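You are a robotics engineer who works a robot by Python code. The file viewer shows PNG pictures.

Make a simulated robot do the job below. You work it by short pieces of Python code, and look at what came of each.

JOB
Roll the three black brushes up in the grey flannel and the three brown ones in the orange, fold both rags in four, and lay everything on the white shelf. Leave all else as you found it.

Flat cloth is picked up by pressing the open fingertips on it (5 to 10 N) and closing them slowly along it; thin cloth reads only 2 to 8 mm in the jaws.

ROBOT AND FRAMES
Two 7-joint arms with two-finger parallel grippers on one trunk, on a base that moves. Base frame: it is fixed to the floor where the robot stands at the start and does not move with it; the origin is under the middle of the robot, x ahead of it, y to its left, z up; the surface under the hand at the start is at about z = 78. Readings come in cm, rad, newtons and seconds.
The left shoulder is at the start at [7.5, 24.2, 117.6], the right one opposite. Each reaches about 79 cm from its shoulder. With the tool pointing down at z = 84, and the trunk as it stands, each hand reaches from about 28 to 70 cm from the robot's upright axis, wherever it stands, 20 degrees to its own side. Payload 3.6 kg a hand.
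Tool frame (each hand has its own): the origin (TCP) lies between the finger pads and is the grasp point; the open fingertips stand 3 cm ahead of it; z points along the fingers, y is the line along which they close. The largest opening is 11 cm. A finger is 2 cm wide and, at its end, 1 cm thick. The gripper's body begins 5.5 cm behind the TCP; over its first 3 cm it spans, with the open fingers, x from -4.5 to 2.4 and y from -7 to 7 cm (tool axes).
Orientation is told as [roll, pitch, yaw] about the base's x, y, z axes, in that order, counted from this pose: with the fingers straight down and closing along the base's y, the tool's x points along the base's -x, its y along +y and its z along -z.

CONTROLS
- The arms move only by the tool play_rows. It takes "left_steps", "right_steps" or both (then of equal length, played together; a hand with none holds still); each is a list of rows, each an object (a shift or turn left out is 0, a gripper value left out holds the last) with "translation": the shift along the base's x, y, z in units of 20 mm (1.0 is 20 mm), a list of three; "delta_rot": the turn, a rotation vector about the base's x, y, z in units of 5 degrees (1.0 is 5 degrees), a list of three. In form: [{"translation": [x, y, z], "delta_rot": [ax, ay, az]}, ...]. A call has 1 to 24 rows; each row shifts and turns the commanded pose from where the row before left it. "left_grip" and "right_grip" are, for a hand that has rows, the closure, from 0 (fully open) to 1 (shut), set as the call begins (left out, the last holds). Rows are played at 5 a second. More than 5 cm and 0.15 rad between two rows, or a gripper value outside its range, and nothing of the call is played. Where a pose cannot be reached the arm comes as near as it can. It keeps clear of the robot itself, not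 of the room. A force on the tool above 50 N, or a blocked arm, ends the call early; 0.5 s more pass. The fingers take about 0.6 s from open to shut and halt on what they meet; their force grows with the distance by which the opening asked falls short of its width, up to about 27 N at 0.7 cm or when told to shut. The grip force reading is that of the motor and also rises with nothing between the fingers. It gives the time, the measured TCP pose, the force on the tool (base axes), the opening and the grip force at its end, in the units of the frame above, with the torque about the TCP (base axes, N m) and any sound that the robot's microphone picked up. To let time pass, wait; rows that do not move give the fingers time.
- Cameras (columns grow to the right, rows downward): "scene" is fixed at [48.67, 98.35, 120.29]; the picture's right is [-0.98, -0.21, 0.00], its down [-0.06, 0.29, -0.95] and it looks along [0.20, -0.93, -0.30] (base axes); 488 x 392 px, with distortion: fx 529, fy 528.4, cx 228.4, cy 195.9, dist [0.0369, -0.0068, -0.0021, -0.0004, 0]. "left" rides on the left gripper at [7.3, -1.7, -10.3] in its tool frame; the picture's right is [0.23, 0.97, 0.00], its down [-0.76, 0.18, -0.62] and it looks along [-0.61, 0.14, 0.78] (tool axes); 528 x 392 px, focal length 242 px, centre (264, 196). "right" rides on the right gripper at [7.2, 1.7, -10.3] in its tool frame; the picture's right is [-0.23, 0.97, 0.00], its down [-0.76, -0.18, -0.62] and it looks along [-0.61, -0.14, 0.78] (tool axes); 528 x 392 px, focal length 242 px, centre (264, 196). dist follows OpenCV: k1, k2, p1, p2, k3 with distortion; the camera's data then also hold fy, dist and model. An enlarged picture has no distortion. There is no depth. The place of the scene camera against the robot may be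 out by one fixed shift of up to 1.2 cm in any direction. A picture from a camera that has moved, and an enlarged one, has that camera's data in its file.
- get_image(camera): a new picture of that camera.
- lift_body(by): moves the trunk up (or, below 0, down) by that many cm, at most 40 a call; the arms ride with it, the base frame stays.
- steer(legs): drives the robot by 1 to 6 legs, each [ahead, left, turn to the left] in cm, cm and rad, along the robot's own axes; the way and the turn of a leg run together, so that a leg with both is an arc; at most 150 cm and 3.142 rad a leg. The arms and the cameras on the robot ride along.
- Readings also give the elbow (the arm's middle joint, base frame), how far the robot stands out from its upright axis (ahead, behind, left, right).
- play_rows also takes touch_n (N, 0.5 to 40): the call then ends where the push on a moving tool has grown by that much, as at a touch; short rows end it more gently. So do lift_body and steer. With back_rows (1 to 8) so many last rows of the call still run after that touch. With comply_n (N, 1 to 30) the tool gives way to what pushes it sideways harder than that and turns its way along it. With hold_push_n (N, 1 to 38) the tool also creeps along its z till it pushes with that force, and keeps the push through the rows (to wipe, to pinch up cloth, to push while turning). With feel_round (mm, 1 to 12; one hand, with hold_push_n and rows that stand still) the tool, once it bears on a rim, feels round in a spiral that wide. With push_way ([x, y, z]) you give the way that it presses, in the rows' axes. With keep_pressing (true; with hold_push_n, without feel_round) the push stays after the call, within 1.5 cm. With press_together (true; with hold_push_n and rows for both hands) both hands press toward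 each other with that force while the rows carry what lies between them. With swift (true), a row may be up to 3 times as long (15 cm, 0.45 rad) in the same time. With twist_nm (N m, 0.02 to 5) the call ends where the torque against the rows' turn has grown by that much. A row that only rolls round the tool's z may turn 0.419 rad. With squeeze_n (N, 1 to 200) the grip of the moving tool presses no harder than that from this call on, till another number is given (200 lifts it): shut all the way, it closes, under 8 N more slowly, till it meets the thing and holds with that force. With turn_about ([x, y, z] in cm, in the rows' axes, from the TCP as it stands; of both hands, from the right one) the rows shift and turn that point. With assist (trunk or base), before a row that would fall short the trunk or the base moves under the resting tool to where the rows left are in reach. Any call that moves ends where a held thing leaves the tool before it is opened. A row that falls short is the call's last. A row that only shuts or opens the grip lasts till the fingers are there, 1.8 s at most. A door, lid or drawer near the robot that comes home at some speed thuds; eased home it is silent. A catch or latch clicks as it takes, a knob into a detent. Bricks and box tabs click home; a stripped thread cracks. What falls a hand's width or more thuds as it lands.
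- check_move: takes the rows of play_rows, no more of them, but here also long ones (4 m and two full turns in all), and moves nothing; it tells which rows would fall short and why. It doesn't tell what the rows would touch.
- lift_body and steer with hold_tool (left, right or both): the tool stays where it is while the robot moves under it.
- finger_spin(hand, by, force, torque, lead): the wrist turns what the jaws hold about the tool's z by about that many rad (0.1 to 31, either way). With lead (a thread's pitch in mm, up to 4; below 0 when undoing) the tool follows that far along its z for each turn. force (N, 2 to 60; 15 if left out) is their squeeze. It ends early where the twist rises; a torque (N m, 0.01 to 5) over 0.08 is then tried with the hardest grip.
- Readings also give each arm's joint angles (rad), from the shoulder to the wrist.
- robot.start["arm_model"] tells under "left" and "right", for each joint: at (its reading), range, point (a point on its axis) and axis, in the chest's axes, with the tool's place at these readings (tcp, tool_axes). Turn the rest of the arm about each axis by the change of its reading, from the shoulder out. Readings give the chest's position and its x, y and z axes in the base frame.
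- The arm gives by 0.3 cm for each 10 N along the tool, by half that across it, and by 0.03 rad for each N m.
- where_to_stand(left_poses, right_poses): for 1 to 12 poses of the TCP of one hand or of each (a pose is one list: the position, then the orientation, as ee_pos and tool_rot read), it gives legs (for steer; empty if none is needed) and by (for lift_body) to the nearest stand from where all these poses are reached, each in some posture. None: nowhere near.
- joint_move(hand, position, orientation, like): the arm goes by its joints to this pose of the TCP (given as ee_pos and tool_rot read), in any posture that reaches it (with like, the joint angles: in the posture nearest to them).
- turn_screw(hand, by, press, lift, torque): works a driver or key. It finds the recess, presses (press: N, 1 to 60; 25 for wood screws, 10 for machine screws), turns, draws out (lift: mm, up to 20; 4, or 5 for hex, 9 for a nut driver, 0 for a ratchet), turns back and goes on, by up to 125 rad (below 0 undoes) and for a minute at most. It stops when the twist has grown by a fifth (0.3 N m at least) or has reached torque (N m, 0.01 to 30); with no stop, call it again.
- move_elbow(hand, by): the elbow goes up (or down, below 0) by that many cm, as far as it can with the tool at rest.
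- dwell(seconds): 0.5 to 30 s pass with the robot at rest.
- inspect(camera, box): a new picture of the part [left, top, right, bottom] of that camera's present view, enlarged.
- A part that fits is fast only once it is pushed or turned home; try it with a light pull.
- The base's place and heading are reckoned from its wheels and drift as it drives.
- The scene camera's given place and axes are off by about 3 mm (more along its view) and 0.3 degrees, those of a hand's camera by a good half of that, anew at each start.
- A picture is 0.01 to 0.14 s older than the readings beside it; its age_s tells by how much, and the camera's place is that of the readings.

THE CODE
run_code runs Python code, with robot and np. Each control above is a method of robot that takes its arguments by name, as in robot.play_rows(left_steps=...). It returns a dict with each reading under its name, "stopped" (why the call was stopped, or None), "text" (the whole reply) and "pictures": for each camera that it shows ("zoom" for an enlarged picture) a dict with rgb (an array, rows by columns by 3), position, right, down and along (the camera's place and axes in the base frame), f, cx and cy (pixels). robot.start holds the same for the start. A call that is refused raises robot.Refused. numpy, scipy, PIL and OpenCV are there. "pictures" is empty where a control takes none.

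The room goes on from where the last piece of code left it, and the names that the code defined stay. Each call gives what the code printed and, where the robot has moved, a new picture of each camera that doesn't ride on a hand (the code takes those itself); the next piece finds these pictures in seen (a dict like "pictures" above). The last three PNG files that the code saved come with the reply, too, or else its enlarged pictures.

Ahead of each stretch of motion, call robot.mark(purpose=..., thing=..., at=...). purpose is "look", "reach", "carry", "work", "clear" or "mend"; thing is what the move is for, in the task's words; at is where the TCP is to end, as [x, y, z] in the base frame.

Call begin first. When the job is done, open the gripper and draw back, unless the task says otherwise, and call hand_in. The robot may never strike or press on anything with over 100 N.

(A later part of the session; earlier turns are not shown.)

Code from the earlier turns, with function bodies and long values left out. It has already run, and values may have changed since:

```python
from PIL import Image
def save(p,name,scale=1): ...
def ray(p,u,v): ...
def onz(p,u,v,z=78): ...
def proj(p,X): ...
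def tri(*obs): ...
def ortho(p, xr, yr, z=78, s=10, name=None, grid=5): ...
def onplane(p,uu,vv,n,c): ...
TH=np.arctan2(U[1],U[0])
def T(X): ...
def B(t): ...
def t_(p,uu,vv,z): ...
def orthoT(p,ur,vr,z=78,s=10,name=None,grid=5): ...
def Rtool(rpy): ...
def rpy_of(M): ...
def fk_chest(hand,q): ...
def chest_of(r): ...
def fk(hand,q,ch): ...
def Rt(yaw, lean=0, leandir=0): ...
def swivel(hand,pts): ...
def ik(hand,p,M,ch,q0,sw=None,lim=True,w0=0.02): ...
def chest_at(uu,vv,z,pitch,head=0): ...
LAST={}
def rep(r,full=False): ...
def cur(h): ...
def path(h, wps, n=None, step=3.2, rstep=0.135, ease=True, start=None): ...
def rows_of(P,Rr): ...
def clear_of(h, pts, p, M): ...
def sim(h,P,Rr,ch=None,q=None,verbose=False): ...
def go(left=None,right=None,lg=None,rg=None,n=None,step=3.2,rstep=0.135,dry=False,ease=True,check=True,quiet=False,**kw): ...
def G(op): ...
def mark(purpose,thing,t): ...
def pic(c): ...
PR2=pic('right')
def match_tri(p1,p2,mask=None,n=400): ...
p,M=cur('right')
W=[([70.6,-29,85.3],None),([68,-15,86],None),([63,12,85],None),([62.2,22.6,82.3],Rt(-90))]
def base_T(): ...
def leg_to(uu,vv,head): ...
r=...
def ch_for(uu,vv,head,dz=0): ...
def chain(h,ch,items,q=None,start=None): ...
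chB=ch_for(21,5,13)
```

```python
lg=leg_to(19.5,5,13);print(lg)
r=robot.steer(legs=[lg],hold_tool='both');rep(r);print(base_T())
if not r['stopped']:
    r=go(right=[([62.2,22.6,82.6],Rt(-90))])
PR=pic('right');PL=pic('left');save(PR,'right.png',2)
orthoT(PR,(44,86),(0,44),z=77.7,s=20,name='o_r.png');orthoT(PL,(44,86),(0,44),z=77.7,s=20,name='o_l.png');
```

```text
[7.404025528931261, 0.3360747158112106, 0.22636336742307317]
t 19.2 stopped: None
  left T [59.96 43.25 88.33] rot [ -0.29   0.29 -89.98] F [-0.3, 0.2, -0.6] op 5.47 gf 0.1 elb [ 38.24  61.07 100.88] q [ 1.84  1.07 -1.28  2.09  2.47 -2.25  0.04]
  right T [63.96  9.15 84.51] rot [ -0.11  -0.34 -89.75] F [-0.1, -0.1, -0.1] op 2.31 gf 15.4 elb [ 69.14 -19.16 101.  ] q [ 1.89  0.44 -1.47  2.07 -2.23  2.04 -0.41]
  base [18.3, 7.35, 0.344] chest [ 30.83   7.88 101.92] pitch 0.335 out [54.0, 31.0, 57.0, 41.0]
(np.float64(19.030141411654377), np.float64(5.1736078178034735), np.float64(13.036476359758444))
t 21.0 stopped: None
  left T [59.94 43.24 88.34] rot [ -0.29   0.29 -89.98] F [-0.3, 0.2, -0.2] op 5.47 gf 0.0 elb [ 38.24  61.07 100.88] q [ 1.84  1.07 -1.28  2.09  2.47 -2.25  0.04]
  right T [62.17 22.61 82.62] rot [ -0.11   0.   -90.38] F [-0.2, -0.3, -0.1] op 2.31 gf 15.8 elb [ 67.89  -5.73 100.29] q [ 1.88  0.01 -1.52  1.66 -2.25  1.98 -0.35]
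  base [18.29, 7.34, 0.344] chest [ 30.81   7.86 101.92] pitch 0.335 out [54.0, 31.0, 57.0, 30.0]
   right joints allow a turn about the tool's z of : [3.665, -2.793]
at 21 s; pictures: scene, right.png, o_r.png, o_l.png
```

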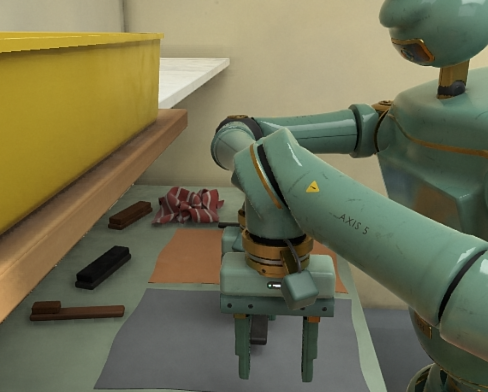

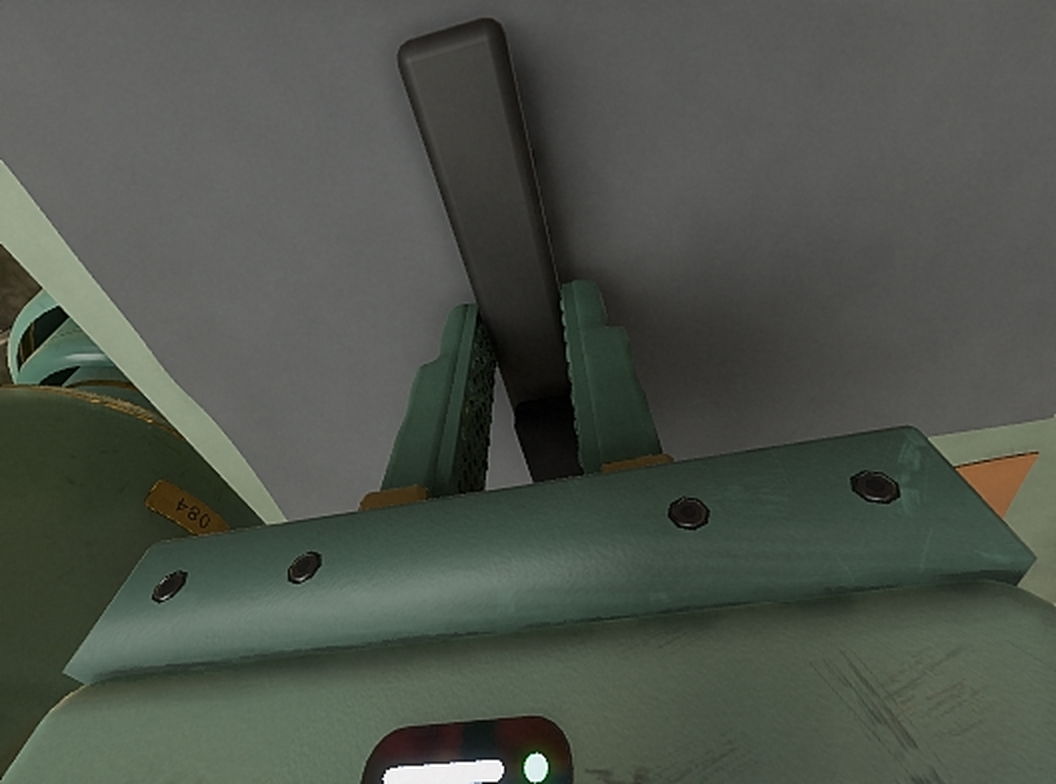

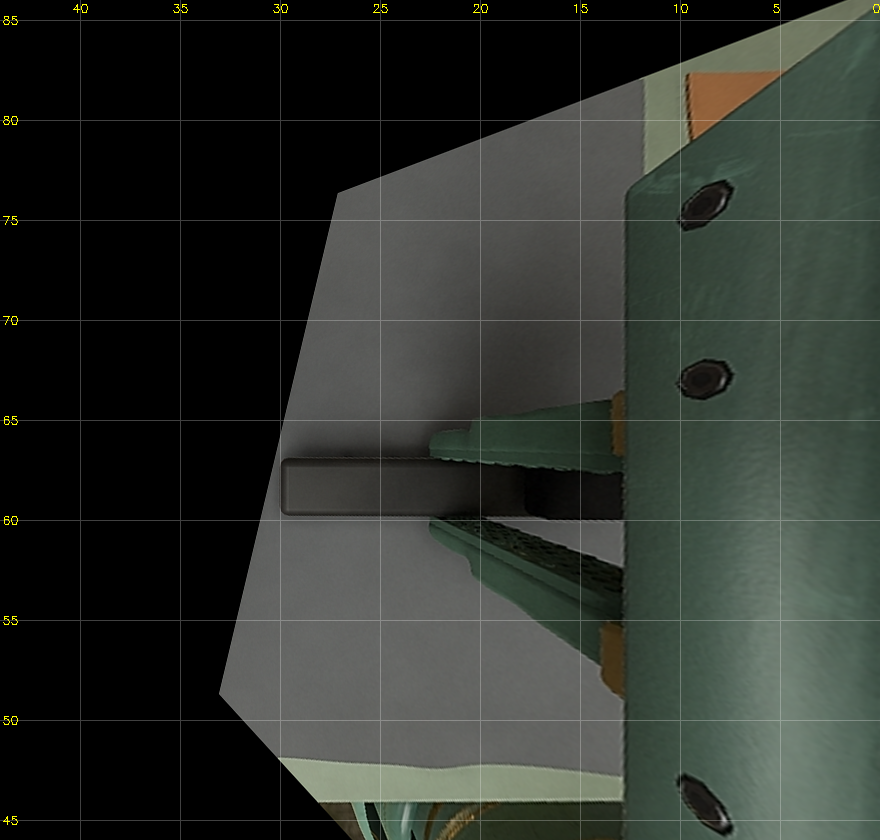

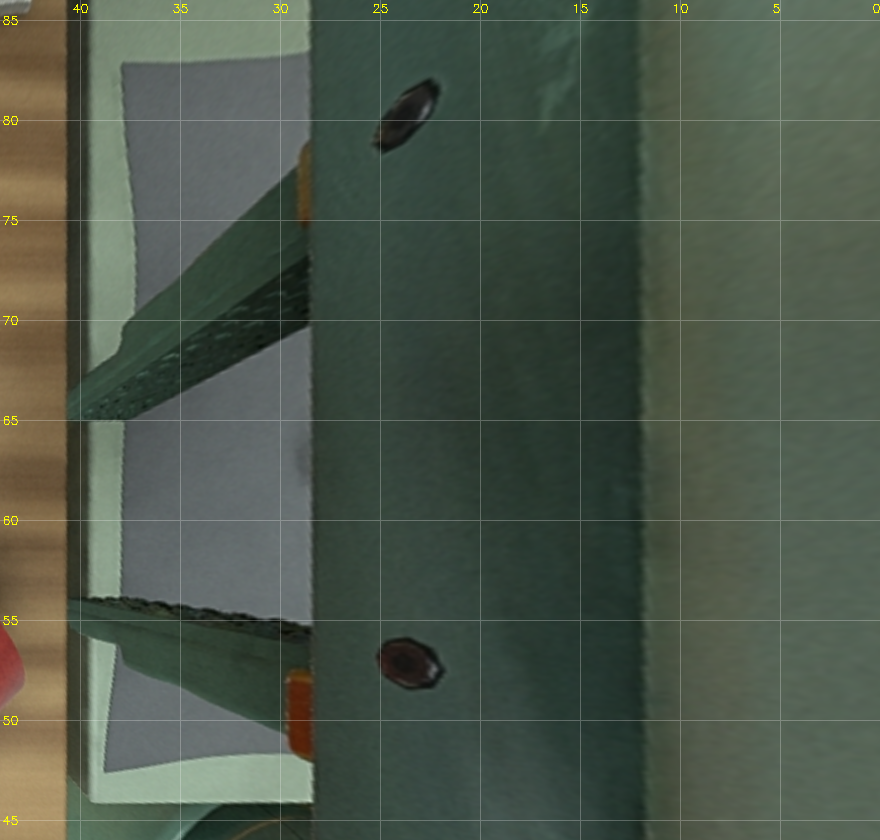

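```python
r=go(right=[([62.4,22.4,80.4],Rt(-90))],n=4,touch_n=2,ease=False)
mark('clear','black brush',[62.4,22.4,84.5])
r=robot.play_rows(right_steps=[{'translation':[0,0,0.05]},{'translation':[0,0,0]}],right_grip=G(4.0));rep(r)
PR=pic('right');save(PR,'right.png',2)
mark('reach','big black brush',[90.8,6.8,84.3])
go(right=[([62.8,22.2,84.2],None),([76,14,84.6],None),([90.8,6.8,84.3],Rt(-103))],rg=G(5.5),dry=True)
```

```text
t 22.6 stopped: stopped in row 4 (right hand): the force on the tool changed by as much as was asked; the commanded pose now lies on the row's line, as far along as the tool got
  left T [59.93 43.23 88.34] rot [ -0.29   0.29 -89.98] F [-0.2, 0.3, 0.0] op 5.47 gf 0.0 elb [ 38.24  61.07 100.88] q [ 1.84  1.07 -1.28  2.09  2.47 -2.25  0.04]
  right T [62.33 22.43 80.84] rot [  0.     0.   -89.75] F [-0.4, 0.2, 0.3] op 2.31 gf 16.0 elb [67.85 -6.01 98.91] q [ 1.83  0.02 -1.54  1.66 -2.29  1.97 -0.36]
  base [18.29, 7.35, 0.344] chest [ 30.81   7.86 101.91] pitch 0.335 out [54.0, 31.0, 57.0, 30.0]
   right joints allow a turn about the tool's z of : [3.665, -2.793]
   stopped in row 4 (right hand) : the force on the tool changed by as much as was asked; the commanded pose now lies on the row's line, as far along as the tool got
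t 23.1 stopped: None
  left T [59.94 43.24 88.33] rot [ -0.29   0.29 -89.98] F [-0.2, 0.4, 0.0] op 5.47 gf 0.1 elb [ 38.24  61.07 100.88] q [ 1.84  1.07 -1.28  2.09  2.47 -2.25  0.04]
  right T [62.41 22.45 80.86] rot [ -0.11  -0.11 -89.75] F [-0.2, 0.0, 0.1] op 4.01 gf 0.1 elb [67.87 -5.93 99.01] q [ 1.83  0.02 -1.54  1.66 -2.29  1.97 -0.36]
  base [18.29, 7.34, 0.344] chest [ 30.82   7.87 101.91] pitch 0.336 out [54.0, 31.0, 57.0, 30.0]
   right joints allow a turn about the tool's z of : [3.665, -2.793]
rows 13
right sim: err 0.00 shelf 2.7 wall 33.4 end q [ 1.96  0.23 -1.6   0.84 -2.15  1.93 -1.14] elb [ 69.23 -12.5  102.69] sw 92
check: every row is in reach
at 23 s; pictures: scene, right.png
```

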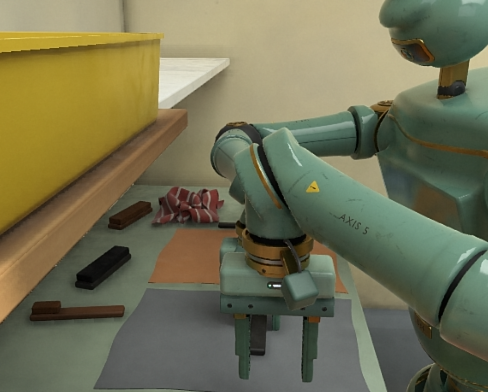

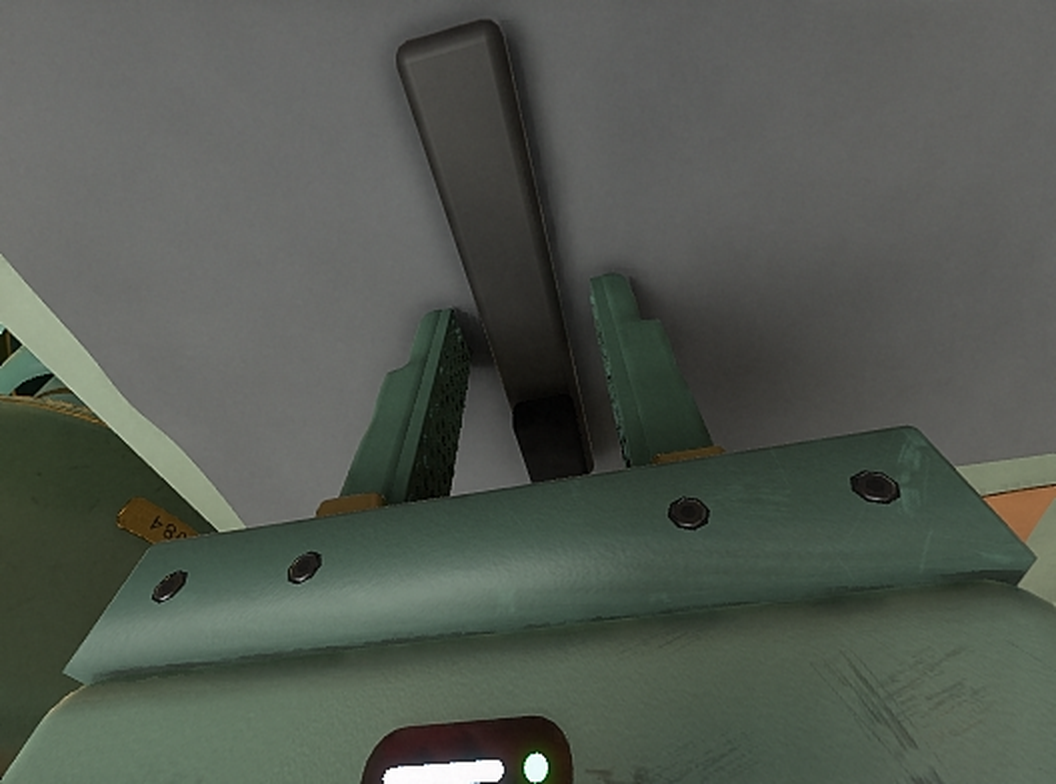

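```python
ZT=77.5
go(right=[([62.6,22.3,84.2],None),([76,14,84.4],None),([90.8,6.8,84.2],Rt(-103))])
PR=pic('right');save(PR,'right.png',2)
orthoT(PR,(78,103),(-8,22),z=ZT+2.5,s=30,name='o_r.png');
```

```text
t 26.1 stopped: None
  left T [59.95 43.25 88.33] rot [ -0.17   0.29 -89.98] F [0.2, 0.0, 0.0] op 5.47 gf 0.1 elb [ 38.17  61.08 100.99] q [ 1.84  1.07 -1.28  2.09  2.46 -2.25  0.03]
  right T [90.79  6.8  84.19] rot [  -0.11    0.4  -102.76] F [0.0, 0.0, 0.2] op 4.01 gf 0.0 elb [ 69.18 -12.73 102.8 ] q [ 1.96  0.24 -1.61  0.84 -2.13  1.92 -1.13]
  base [18.29, 7.34, 0.344] chest [ 30.78   7.86 102.02] pitch 0.334 out [78.0, 31.0, 57.0, 35.0]
   right joints allow a turn about the tool's z of : [4.363, -1.92]
at 26 s; pictures: scene, right.png, o_r.png
```

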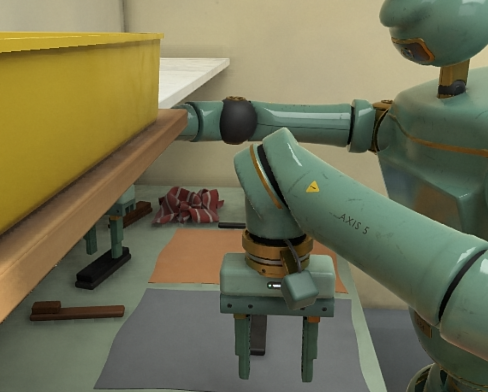

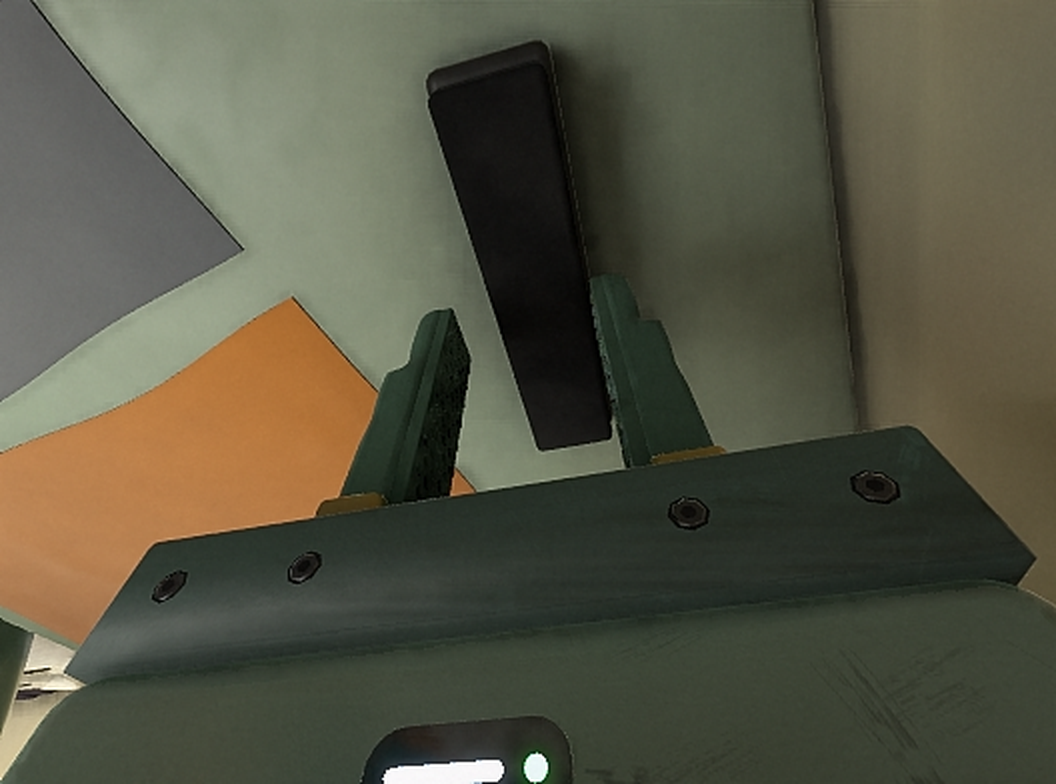

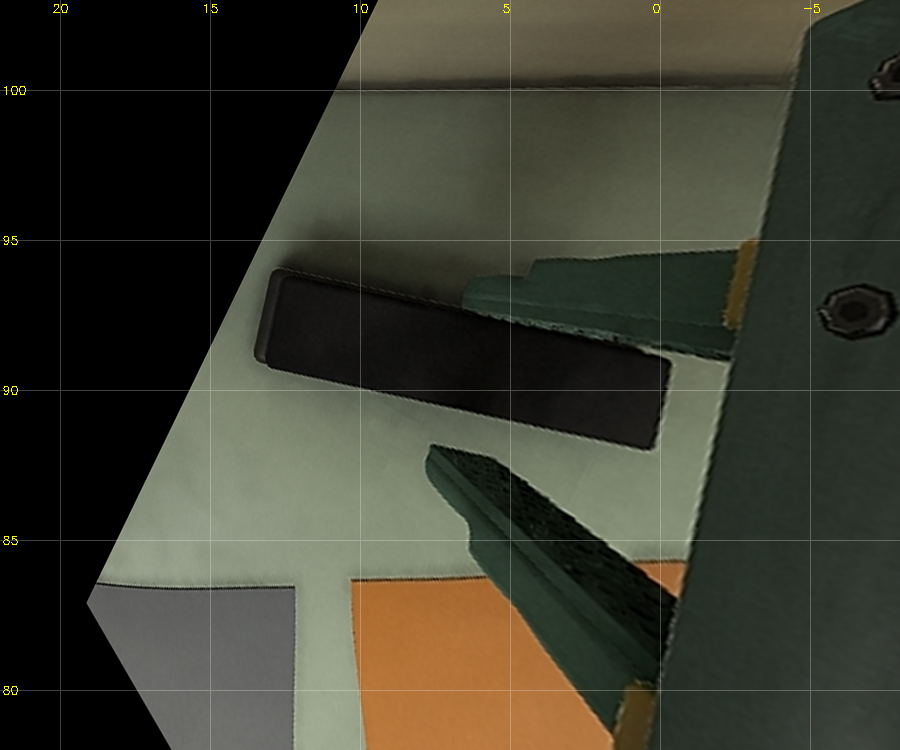

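```python
go(right=[([90.88,6.4,ZT+4.45],Rt(-102.2))],n=4,rg=G(5.0),quiet=True)
r=robot.play_rows(right_steps=[{'translation':[0,0,0]}],right_grip=1.0,squeeze_n=18);rep(r)
mark('carry','big black brush',[59.5,24.9,82.1])
if 2.6<r['right_opening']<3.6:
    go(right=[([90.5,6.4,84.3],None),([78,10,85.0],None),([66,19,85.6],Rt(-92)),([59.2,24.9,85.3],Rt(-90)),([59.2,24.9,83.6],None)],step=2.8)
PR=pic('right');save(PR,'right.png',2)
orthoT(PR,(50,72),(12,38),z=ZT+1.3,s=35,name='o_r.png');
```

```text
t 28.6 stopped: None
  left T [59.95 43.24 88.33] rot [ -0.29   0.29 -89.98] F [0.1, 0.2, -0.2] op 5.47 gf 0.1 elb [ 38.17  61.08 100.99] q [ 1.84  1.07 -1.28  2.09  2.46 -2.25  0.03]
  right T [90.89  6.4  81.91] rot [   0.29   -0.52 -102.36] F [-0.4, -0.2, 0.0] op 3.13 gf 15.8 elb [ 69.17 -12.81 101.61] q [ 1.92  0.24 -1.62  0.85 -2.14  1.88 -1.12]
  base [18.29, 7.34, 0.344] chest [ 30.79   7.85 102.02] pitch 0.334 out [78.0, 31.0, 57.0, 35.0]
   left_mean force : [0.08, 0.03, -0.08]
   right_mean force : [-0.21, -0.03, 0.18]
   right joints allow a turn about the tool's z of : [4.363, -1.92]
t 32.2 stopped: None
  left T [59.94 43.24 88.33] rot [ -0.29   0.29 -89.98] F [0.3, 0.2, -0.3] op 5.47 gf 0.1 elb [ 38.27  61.16 100.89] q [ 1.85  1.07 -1.28  2.09  2.47 -2.26  0.04]
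  right T [59.18 24.92 83.61] rot [  0.     0.23 -89.87] F [-0.3, -0.1, -0.1] op 3.13 gf 15.8 elb [ 66.9   -3.01 100.8 ] q [ 1.9  -0.08 -1.51  1.64 -2.25  2.   -0.29]
  base [18.29, 7.34, 0.344] chest [ 30.87   7.88 101.83] pitch 0.337 out [54.0, 31.0, 57.0, 30.0]
   right joints allow a turn about the tool's z of : [3.665, -2.793]
at 32 s; pictures: scene, right.png, o_r.png
```

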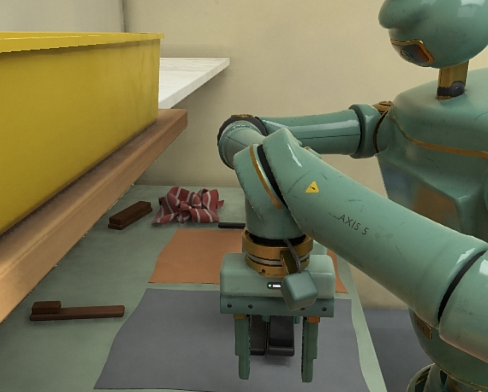

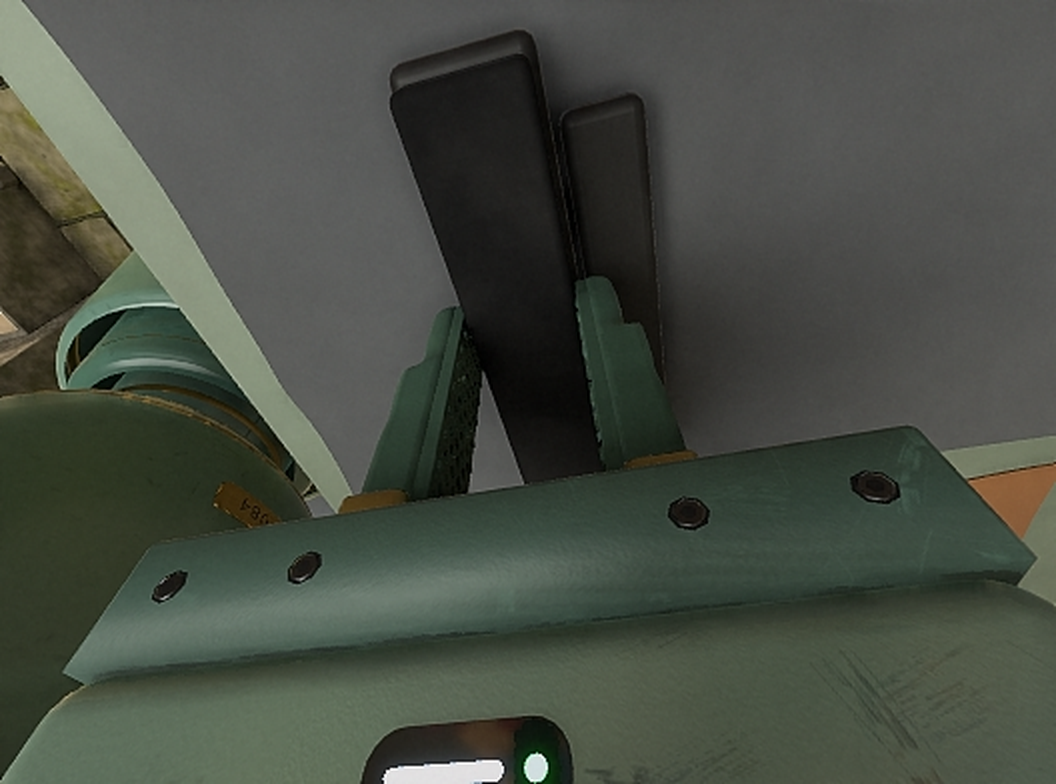

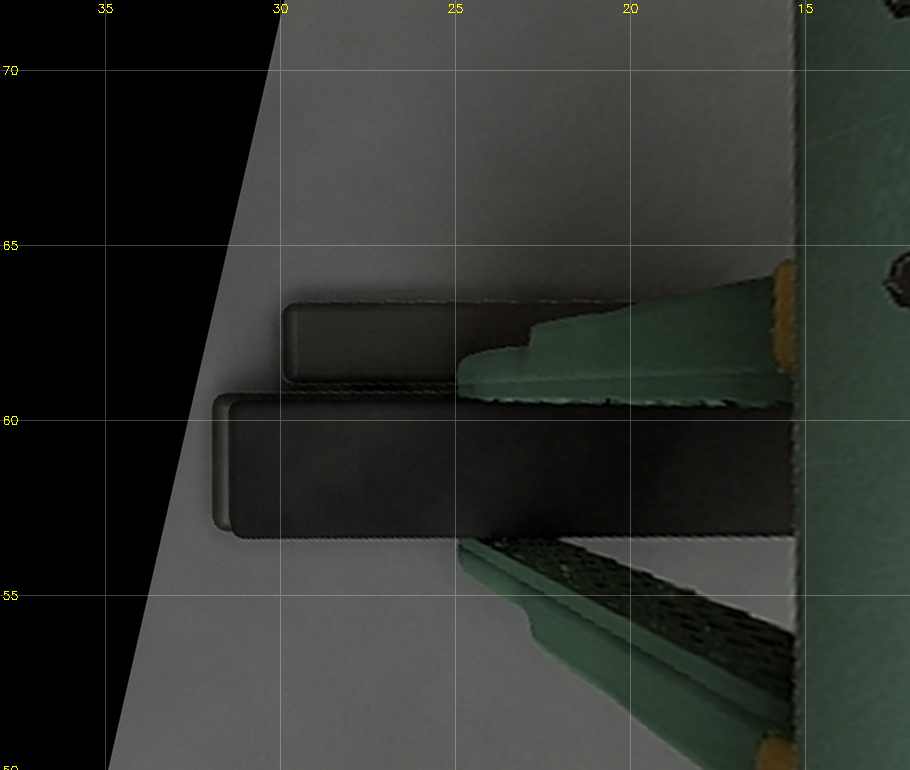

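```python
r=go(right=[([59.38,24.9,81.7],Rt(-90))],n=4,touch_n=2,ease=False)
mark('clear','big black brush',[59.4,24.9,84.5])
r=robot.play_rows(right_steps=[{'translation':[0,0,0.05]},{'translation':[0,0,0]}],right_grip=G(4.1));LAST['r']=r
PR=pic('right');save(PR,'right.png',2)
WR=[([59.5,24.8,84.6],None),([70,10,84.8],None),([86,-8,84.4],Rt(-98)),([94.0,-21.4,84.2],Rt(-106.3))]
WL=[([60,43,88.0],Rt(-80)),([63,39,86],Rt(-55,5)),([74,29,84.6],Rt(-20,14,5)),([87.6,21.8,83.6],Rt(9.6,20,9.6))]
go(right=WR,left=WL,dry=True)
```

```text
t 33.7 stopped: stopped in row 4 (right hand): the force on the tool changed by as much as was asked; the commanded pose now lies on the row's line, as far along as the tool got
  left T [59.94 43.24 88.33] rot [ -0.29   0.29 -89.98] F [0.2, 0.0, -0.4] op 5.47 gf 0.1 elb [ 38.27  61.16 100.89] q [ 1.85  1.07 -1.28  2.09  2.47 -2.25  0.04]
  right T [59.27 24.9  82.18] rot [  0.11   0.23 -89.87] F [-0.3, 0.1, -0.3] op 3.13 gf 15.7 elb [ 66.9   -3.09 100.  ] q [ 1.87 -0.08 -1.53  1.64 -2.26  1.97 -0.28]
  base [18.29, 7.34, 0.344] chest [ 30.86   7.87 101.83] pitch 0.337 out [54.0, 31.0, 57.0, 30.0]
   right joints allow a turn about the tool's z of : [3.665, -2.793]
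   stopped in row 4 (right hand) : the force on the tool changed by as much as was asked; the commanded pose now lies on the row's line, as far along as the tool got
rows 20
left sim: err 0.00 shelf 3.8 wall 69.1 end q [ 1.86  0.06 -1.45  1.03  1.71 -1.71  1.43] elb [57.92 37.85 99.8 ] sw 83
right sim: err 0.00 shelf 2.5 wall 18.6 end q [ 2.    0.78 -1.68  0.93 -2.1   1.91 -1.53] elb [ 66.11 -29.17 103.05] sw 94
check: every row is in reach
at 34 s; pictures: scene, right.png
```

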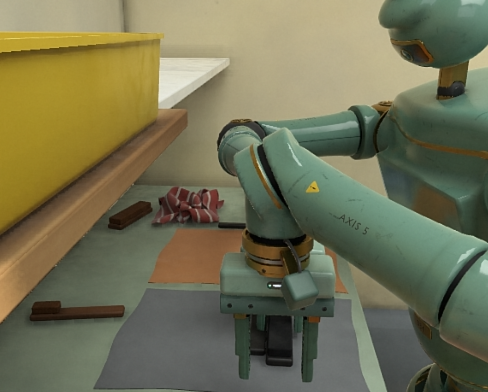

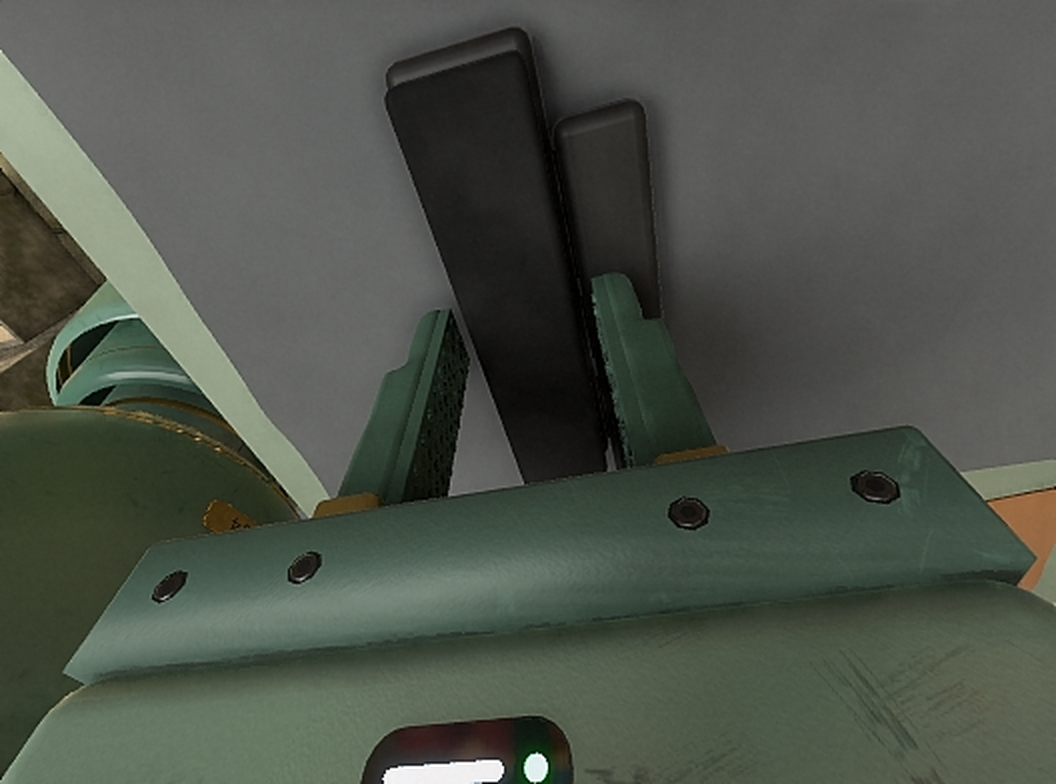

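```python
WR=[([59.4,24.8,84.6],None),([70,10,84.8],None),([88,-7,84.4],Rt(-98)),([94.0,-21.4,84.2],Rt(-106.3))]
mark('reach','brown brushes',[87.6,21.8,83.6])
go(right=WR,left=WL)
PR=pic('right');PL=pic('left')
orthoT(PR,(80,103),(-36,-6),z=ZT+2.5,s=30,name='o_r.png');
orthoT(PL,(78,103),(8,36),z=ZT+1.1,s=30,name='o_l.png');save(PL,'left.png',2)
```

```text
t 38.9 stopped: None
  left T [87.61 21.77 83.6 ] rot [  0.06 -19.94   9.66] F [0.0, 0.0, 0.1] op 5.47 gf 0.1 elb [ 57.91  37.93 100.02] q [ 1.87  0.06 -1.47  1.03  1.72 -1.71  1.44]
  right T [ 94.04 -21.36  84.19] rot [  -0.23    0.   -105.85] F [-0.2, -0.1, 0.4] op 4.11 gf 0.1 elb [ 66.15 -29.18 103.39] q [ 2.03  0.78 -1.73  0.93 -2.07  1.89 -1.53]
  base [18.28, 7.35, 0.344] chest [ 30.94   7.85 101.71] pitch 0.338 out [75.0, 31.0, 30.0, 51.0]
   left joints allow a turn about the tool's z of : [4.363, -1.571]
   right joints allow a turn about the tool's z of : [4.712, -1.396]
at 39 s; pictures: scene, o_r.png, o_l.png, left.png
```

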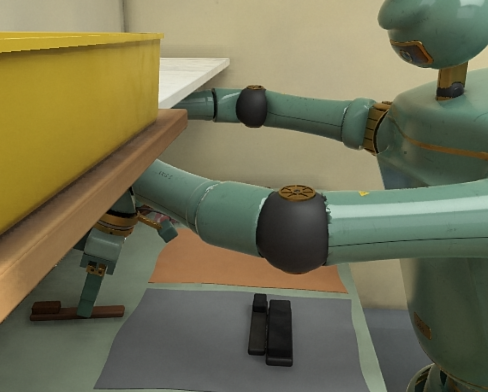

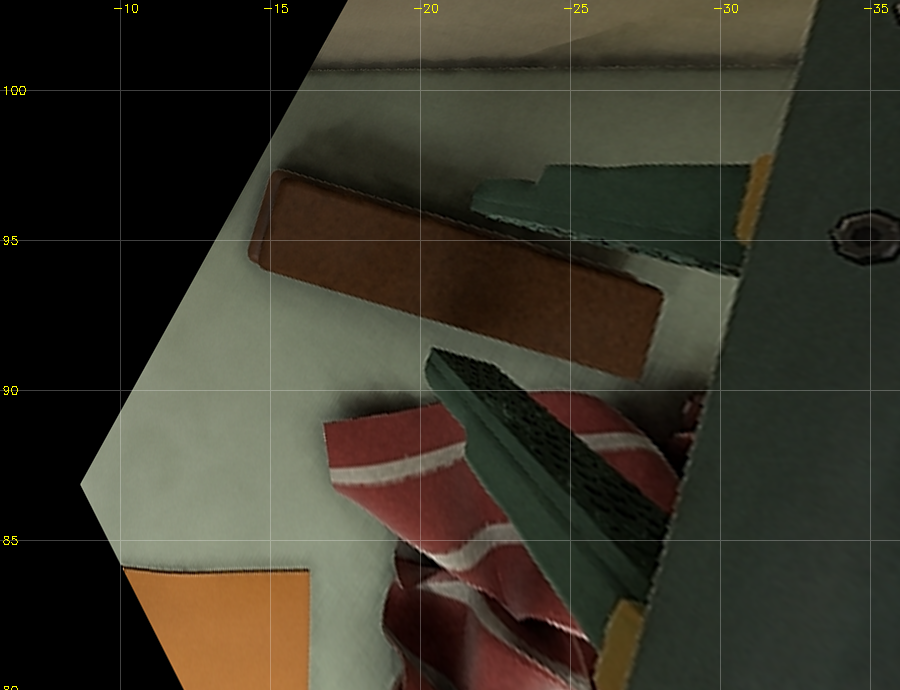

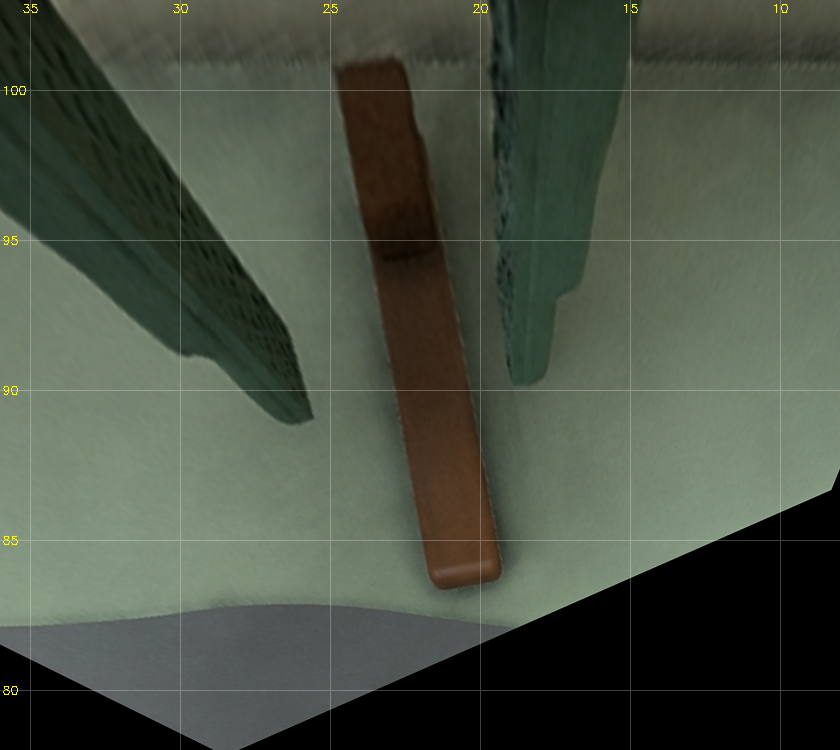

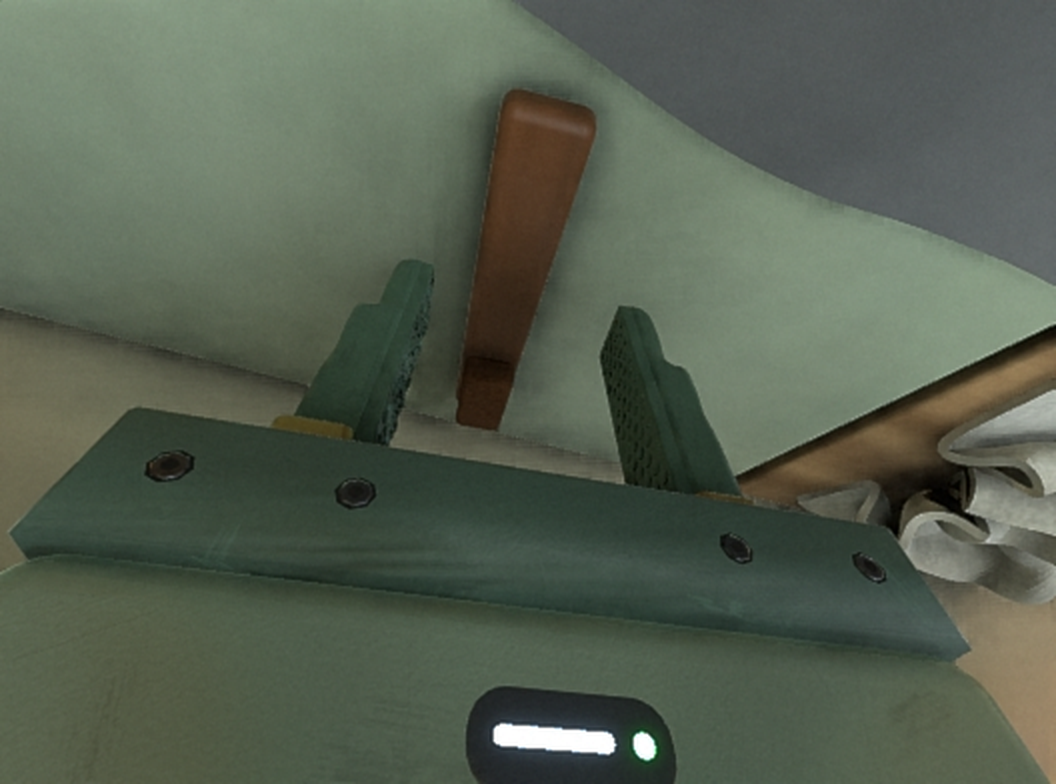

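```python
go(right=[([93.7,-21.4,ZT+4.45],Rt(-106.6))],left=[([89.0,21.43,81.0],Rt(11,20,11))],n=5,rg=G(4.7),lg=G(4.2),touch_n=3)
r=robot.play_rows(right_steps=[{'translation':[0,0,0]}],left_steps=[{'translation':[0,0,0]}],right_grip=1.0,left_grip=1.0,squeeze_n=18);rep(r)
WL=[([88.3,21.2,83.6],None),([80,15,84.6],Rt(-18,20,-18)),([69,3,84.3],Rt(-65,20,-65)),([62.4,-3.8,83.0],Rt(-90,20,-90))]
go(left=WL,dry=True)
```

```text
t 40.7 stopped: stopped in row 5 (left hand): the force on the tool changed by as much as was asked; the commanded pose now lies on the row's line, as far along as the tool got
  left T [88.64 21.48 81.62] rot [  0.11 -20.17  10.74] F [-0.3, 0.2, 0.1] op 4.18 gf 0.1 elb [58.13 36.48 98.9 ] q [ 1.84  0.01 -1.47  0.94  1.67 -1.65  1.4 ]
  right T [ 93.77 -21.43  82.42] rot [   0.23    0.11 -106.37] F [-0.2, -0.1, 0.1] op 4.73 gf 0.0 elb [ 65.91 -29.66 102.51] q [ 1.99  0.8  -1.71  0.97 -2.06  1.84 -1.48]
  base [18.29, 7.35, 0.344] chest [ 30.92   7.84 101.71] pitch 0.338 out [74.0, 31.0, 30.0, 51.0]
   left joints allow a turn about the tool's z of : [4.363, -1.571]
   right joints allow a turn about the tool's z of : [4.712, -1.571]
   stopped in row 5 (left hand) : the force on the tool changed by as much as was asked; the commanded pose now lies on the row's line, as far along as the tool got
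t 42.8 stopped: None
  left T [88.6  21.55 81.63] rot [  0.17 -20.    10.74] F [0.1, 0.2, 0.0] op 2.31 gf 16.4 elb [58.13 36.48 98.9 ] q [ 1.84  0.01 -1.47  0.94  1.68 -1.66  1.4 ]
  right T [ 93.74 -21.45  82.43] rot [   0.      0.   -106.37] F [-0.3, -0.4, 0.3] op 3.13 gf 15.7 elb [ 65.91 -29.66 102.51] q [ 1.99  0.8  -1.71  0.96 -2.06  1.85 -1.48]
  base [18.29, 7.35, 0.344] chest [ 30.94   7.85 101.71] pitch 0.338 out [74.0, 31.0, 30.0, 51.0]
   left_mean force : [-0.12, 0.14, 0.44]
   right_mean force : [-0.13, -0.19, 0.16]
   left joints allow a turn about the tool's z of : [4.363, -1.571]
   right joints allow a turn about the tool's z of : [4.712, -1.571]
rows 15
left sim: err 0.00 shelf 3.9 wall 49.7 end q [ 1.69 -0.17 -1.38  1.62  1.91 -1.75  0.48] elb [57.95 30.66 94.82] sw 72
check: every row is in reach
at 43 s; pictures: scene
```

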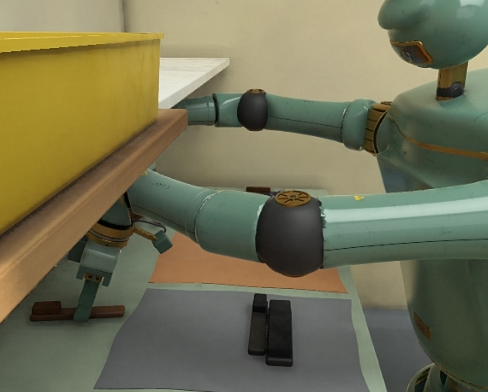

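```python
PL0=pic('left');PR0=pic('right')
mark('carry','brown brush',[62.4,-3.8,81.6])
WL=[([88.3,21.4,84.0],None),([80,15,85.0],Rt(-18,20,-18)),([69,3,84.8],Rt(-65,20,-65)),([62.4,-4.0,83.4],Rt(-90.2,20,-90.2))]
go(left=WL,step=2.8,rstep=0.12)
PL=pic('left')
Image.fromarray(np.hstack([PL0['rgb'],PL['rgb'],PR0['rgb']])).save('cmp.png')
orthoT(PL,(44,86),(-22,18),z=78.2,s=20,name='o_l.png');orthoT(PL,(54,72),(-18,8),z=81.1,s=30,name='o_l2.png');
```

```text
t 46.7 stopped: None
  left T [62.35 -3.99 83.49] rot [ -0.4  -20.23 -90.15] F [0.3, -0.2, -0.2] op 2.31 gf 16.0 elb [58.03 30.45 95.3 ] q [ 1.7  -0.17 -1.38  1.61  1.93 -1.75  0.48]
  right T [ 93.74 -21.44  82.44] rot [   0.11    0.   -106.37] F [0.0, -0.5, 0.3] op 3.13 gf 15.9 elb [ 65.91 -29.66 102.51] q [ 1.99  0.8  -1.71  0.96 -2.06  1.85 -1.48]
  base [18.29, 7.35, 0.344] chest [ 30.93   7.86 101.71] pitch 0.338 out [74.0, 31.0, 30.0, 51.0]
   left joints allow a turn about the tool's z of : [3.665, -3.316]
at 47 s; pictures: scene, cmp.png, o_l.png, o_l2.png
```

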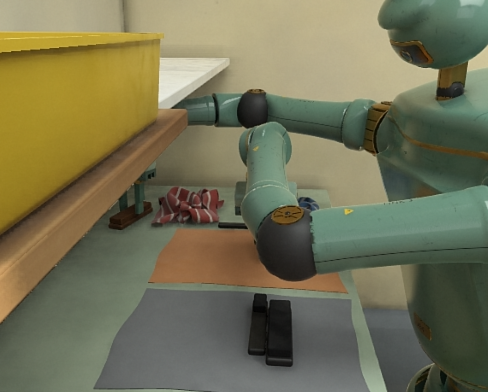

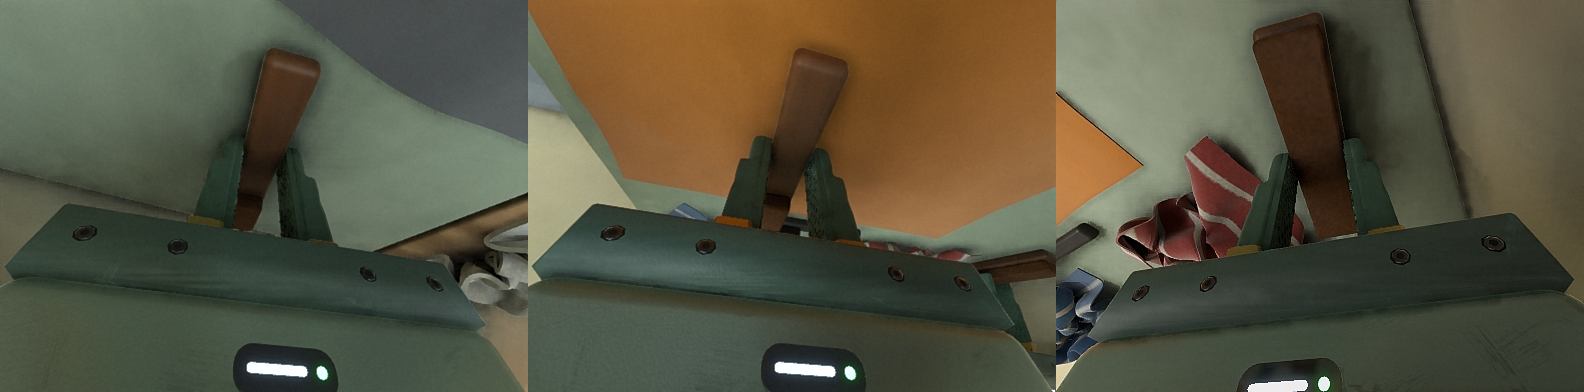

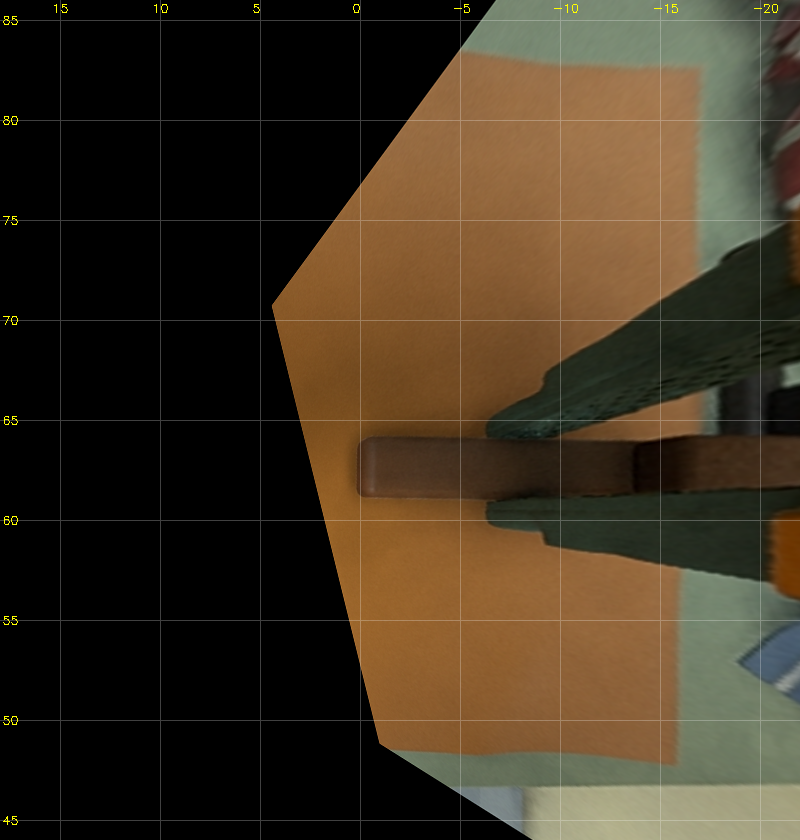

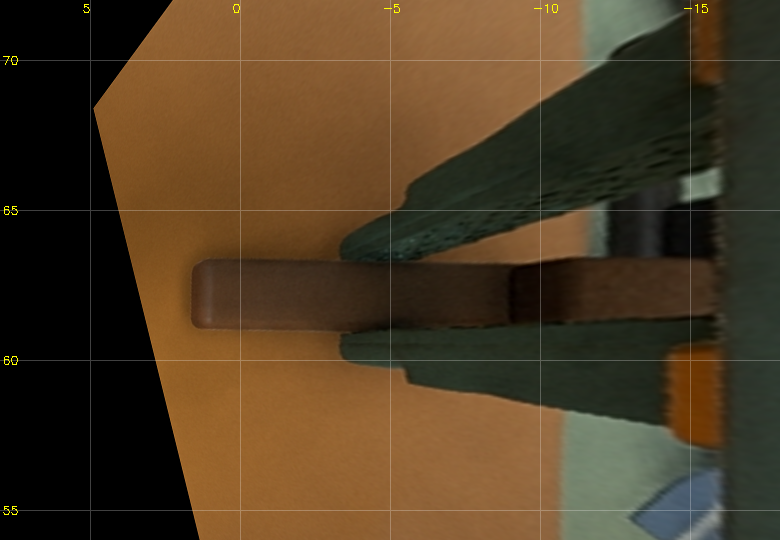

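```python
r=go(left=[([62.4,-3.7,81.2],Rt(-90,20,-90))],n=4,touch_n=2,ease=False)
mark('clear','brown brush',[60,42,87])
r=robot.play_rows(left_steps=[{'translation':[0,0,0.05]},{'translation':[0,0,0]}],left_grip=G(4.0));LAST['r']=r
WL=[([62.4,-2.6,85.3],None),([61.5,20,87],Rt(-90,8,-90)),([60,42,87.5],Rt(-90))]
WR=[([93.6,-20.8,84.0],None),([92,-12,84.4],Rt(-103)),([78,-5,84.9],Rt(-95)),([65,-3.2,85.6],Rt(-90)),([59.1,-3.2,85.6],None),([59.1,-3.2,84.2],None)]
go(left=WL,right=WR,dry=True,step=2.6)
```

```text
t 48.4 stopped: stopped in row 4 (left hand): the force on the tool changed by as much as was asked; the commanded pose now lies on the row's line, as far along as the tool got
  left T [62.3  -3.77 81.59] rot [  0.11 -19.71 -90.27] F [0.1, -0.1, 0.5] op 2.31 gf 15.4 elb [57.77 30.71 94.21] q [ 1.67 -0.17 -1.41  1.62  1.88 -1.73  0.47]
  right T [ 93.74 -21.44  82.43] rot [   0.11    0.   -106.37] F [0.0, -0.2, 0.4] op 3.13 gf 15.7 elb [ 65.91 -29.66 102.51] q [ 1.99  0.8  -1.71  0.96 -2.06  1.85 -1.48]
  base [18.29, 7.35, 0.344] chest [ 30.93   7.85 101.71] pitch 0.338 out [74.0, 31.0, 30.0, 51.0]
   left joints allow a turn about the tool's z of : [3.665, -3.316]
   stopped in row 4 (left hand) : the force on the tool changed by as much as was asked; the commanded pose now lies on the row's line, as far along as the tool got
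rows 20
left sim: err 0.00 shelf 4.7 wall 49.6 end q [ 1.85  1.06 -1.31  2.11  2.43 -2.2   0.04] elb [ 38.85  60.91 100.75] sw 82
right sim: err 0.00 shelf 2.1 wall 16.2 end q [ 1.95  0.86 -1.51  2.51 -2.13  1.96 -0.34] elb [ 64.95 -31.52 102.01] sw 89
check: every row is in reach
at 49 s; pictures: scene
```

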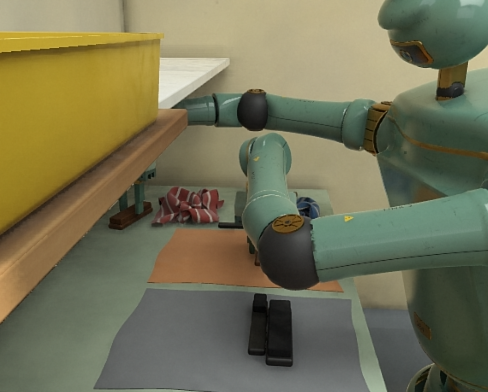

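```python
mark('carry','big brown brush',[59.4,-3.2,82.6])
WR[-2]=([59.3,-3.2,85.6],None);WR[-1]=([59.3,-3.2,84.2],None)
go(left=WL,right=WR,step=2.6)
PR=pic('right');save(PR,'right.png',2)
orthoT(PR,(50,72),(-16,10),z=ZT+1.3,s=35,name='o_r.png');
```

```text
t 54.1 stopped: None
  left T [60.   42.08 87.51] rot [  0.4   -0.29 -89.75] F [-0.2, -0.1, -0.1] op 4.01 gf 0.0 elb [ 38.52  61.02 100.99] q [ 1.87  1.06 -1.33  2.12  2.42 -2.18  0.02]
  right T [59.29 -3.18 84.21] rot [  0.23   0.   -89.87] F [-0.3, -0.2, -0.3] op 3.13 gf 15.5 elb [ 64.86 -31.54 102.2 ] q [ 1.96  0.87 -1.52  2.51 -2.13  1.95 -0.34]
  base [18.29, 7.35, 0.344] chest [ 30.9    7.86 101.74] pitch 0.338 out [54.0, 31.0, 57.0, 52.0]
   left joints allow a turn about the tool's z of : [3.491, -3.491]
   right joints allow a turn about the tool's z of : [3.84, -2.793]
at 54 s; pictures: scene, right.png, o_r.png
```

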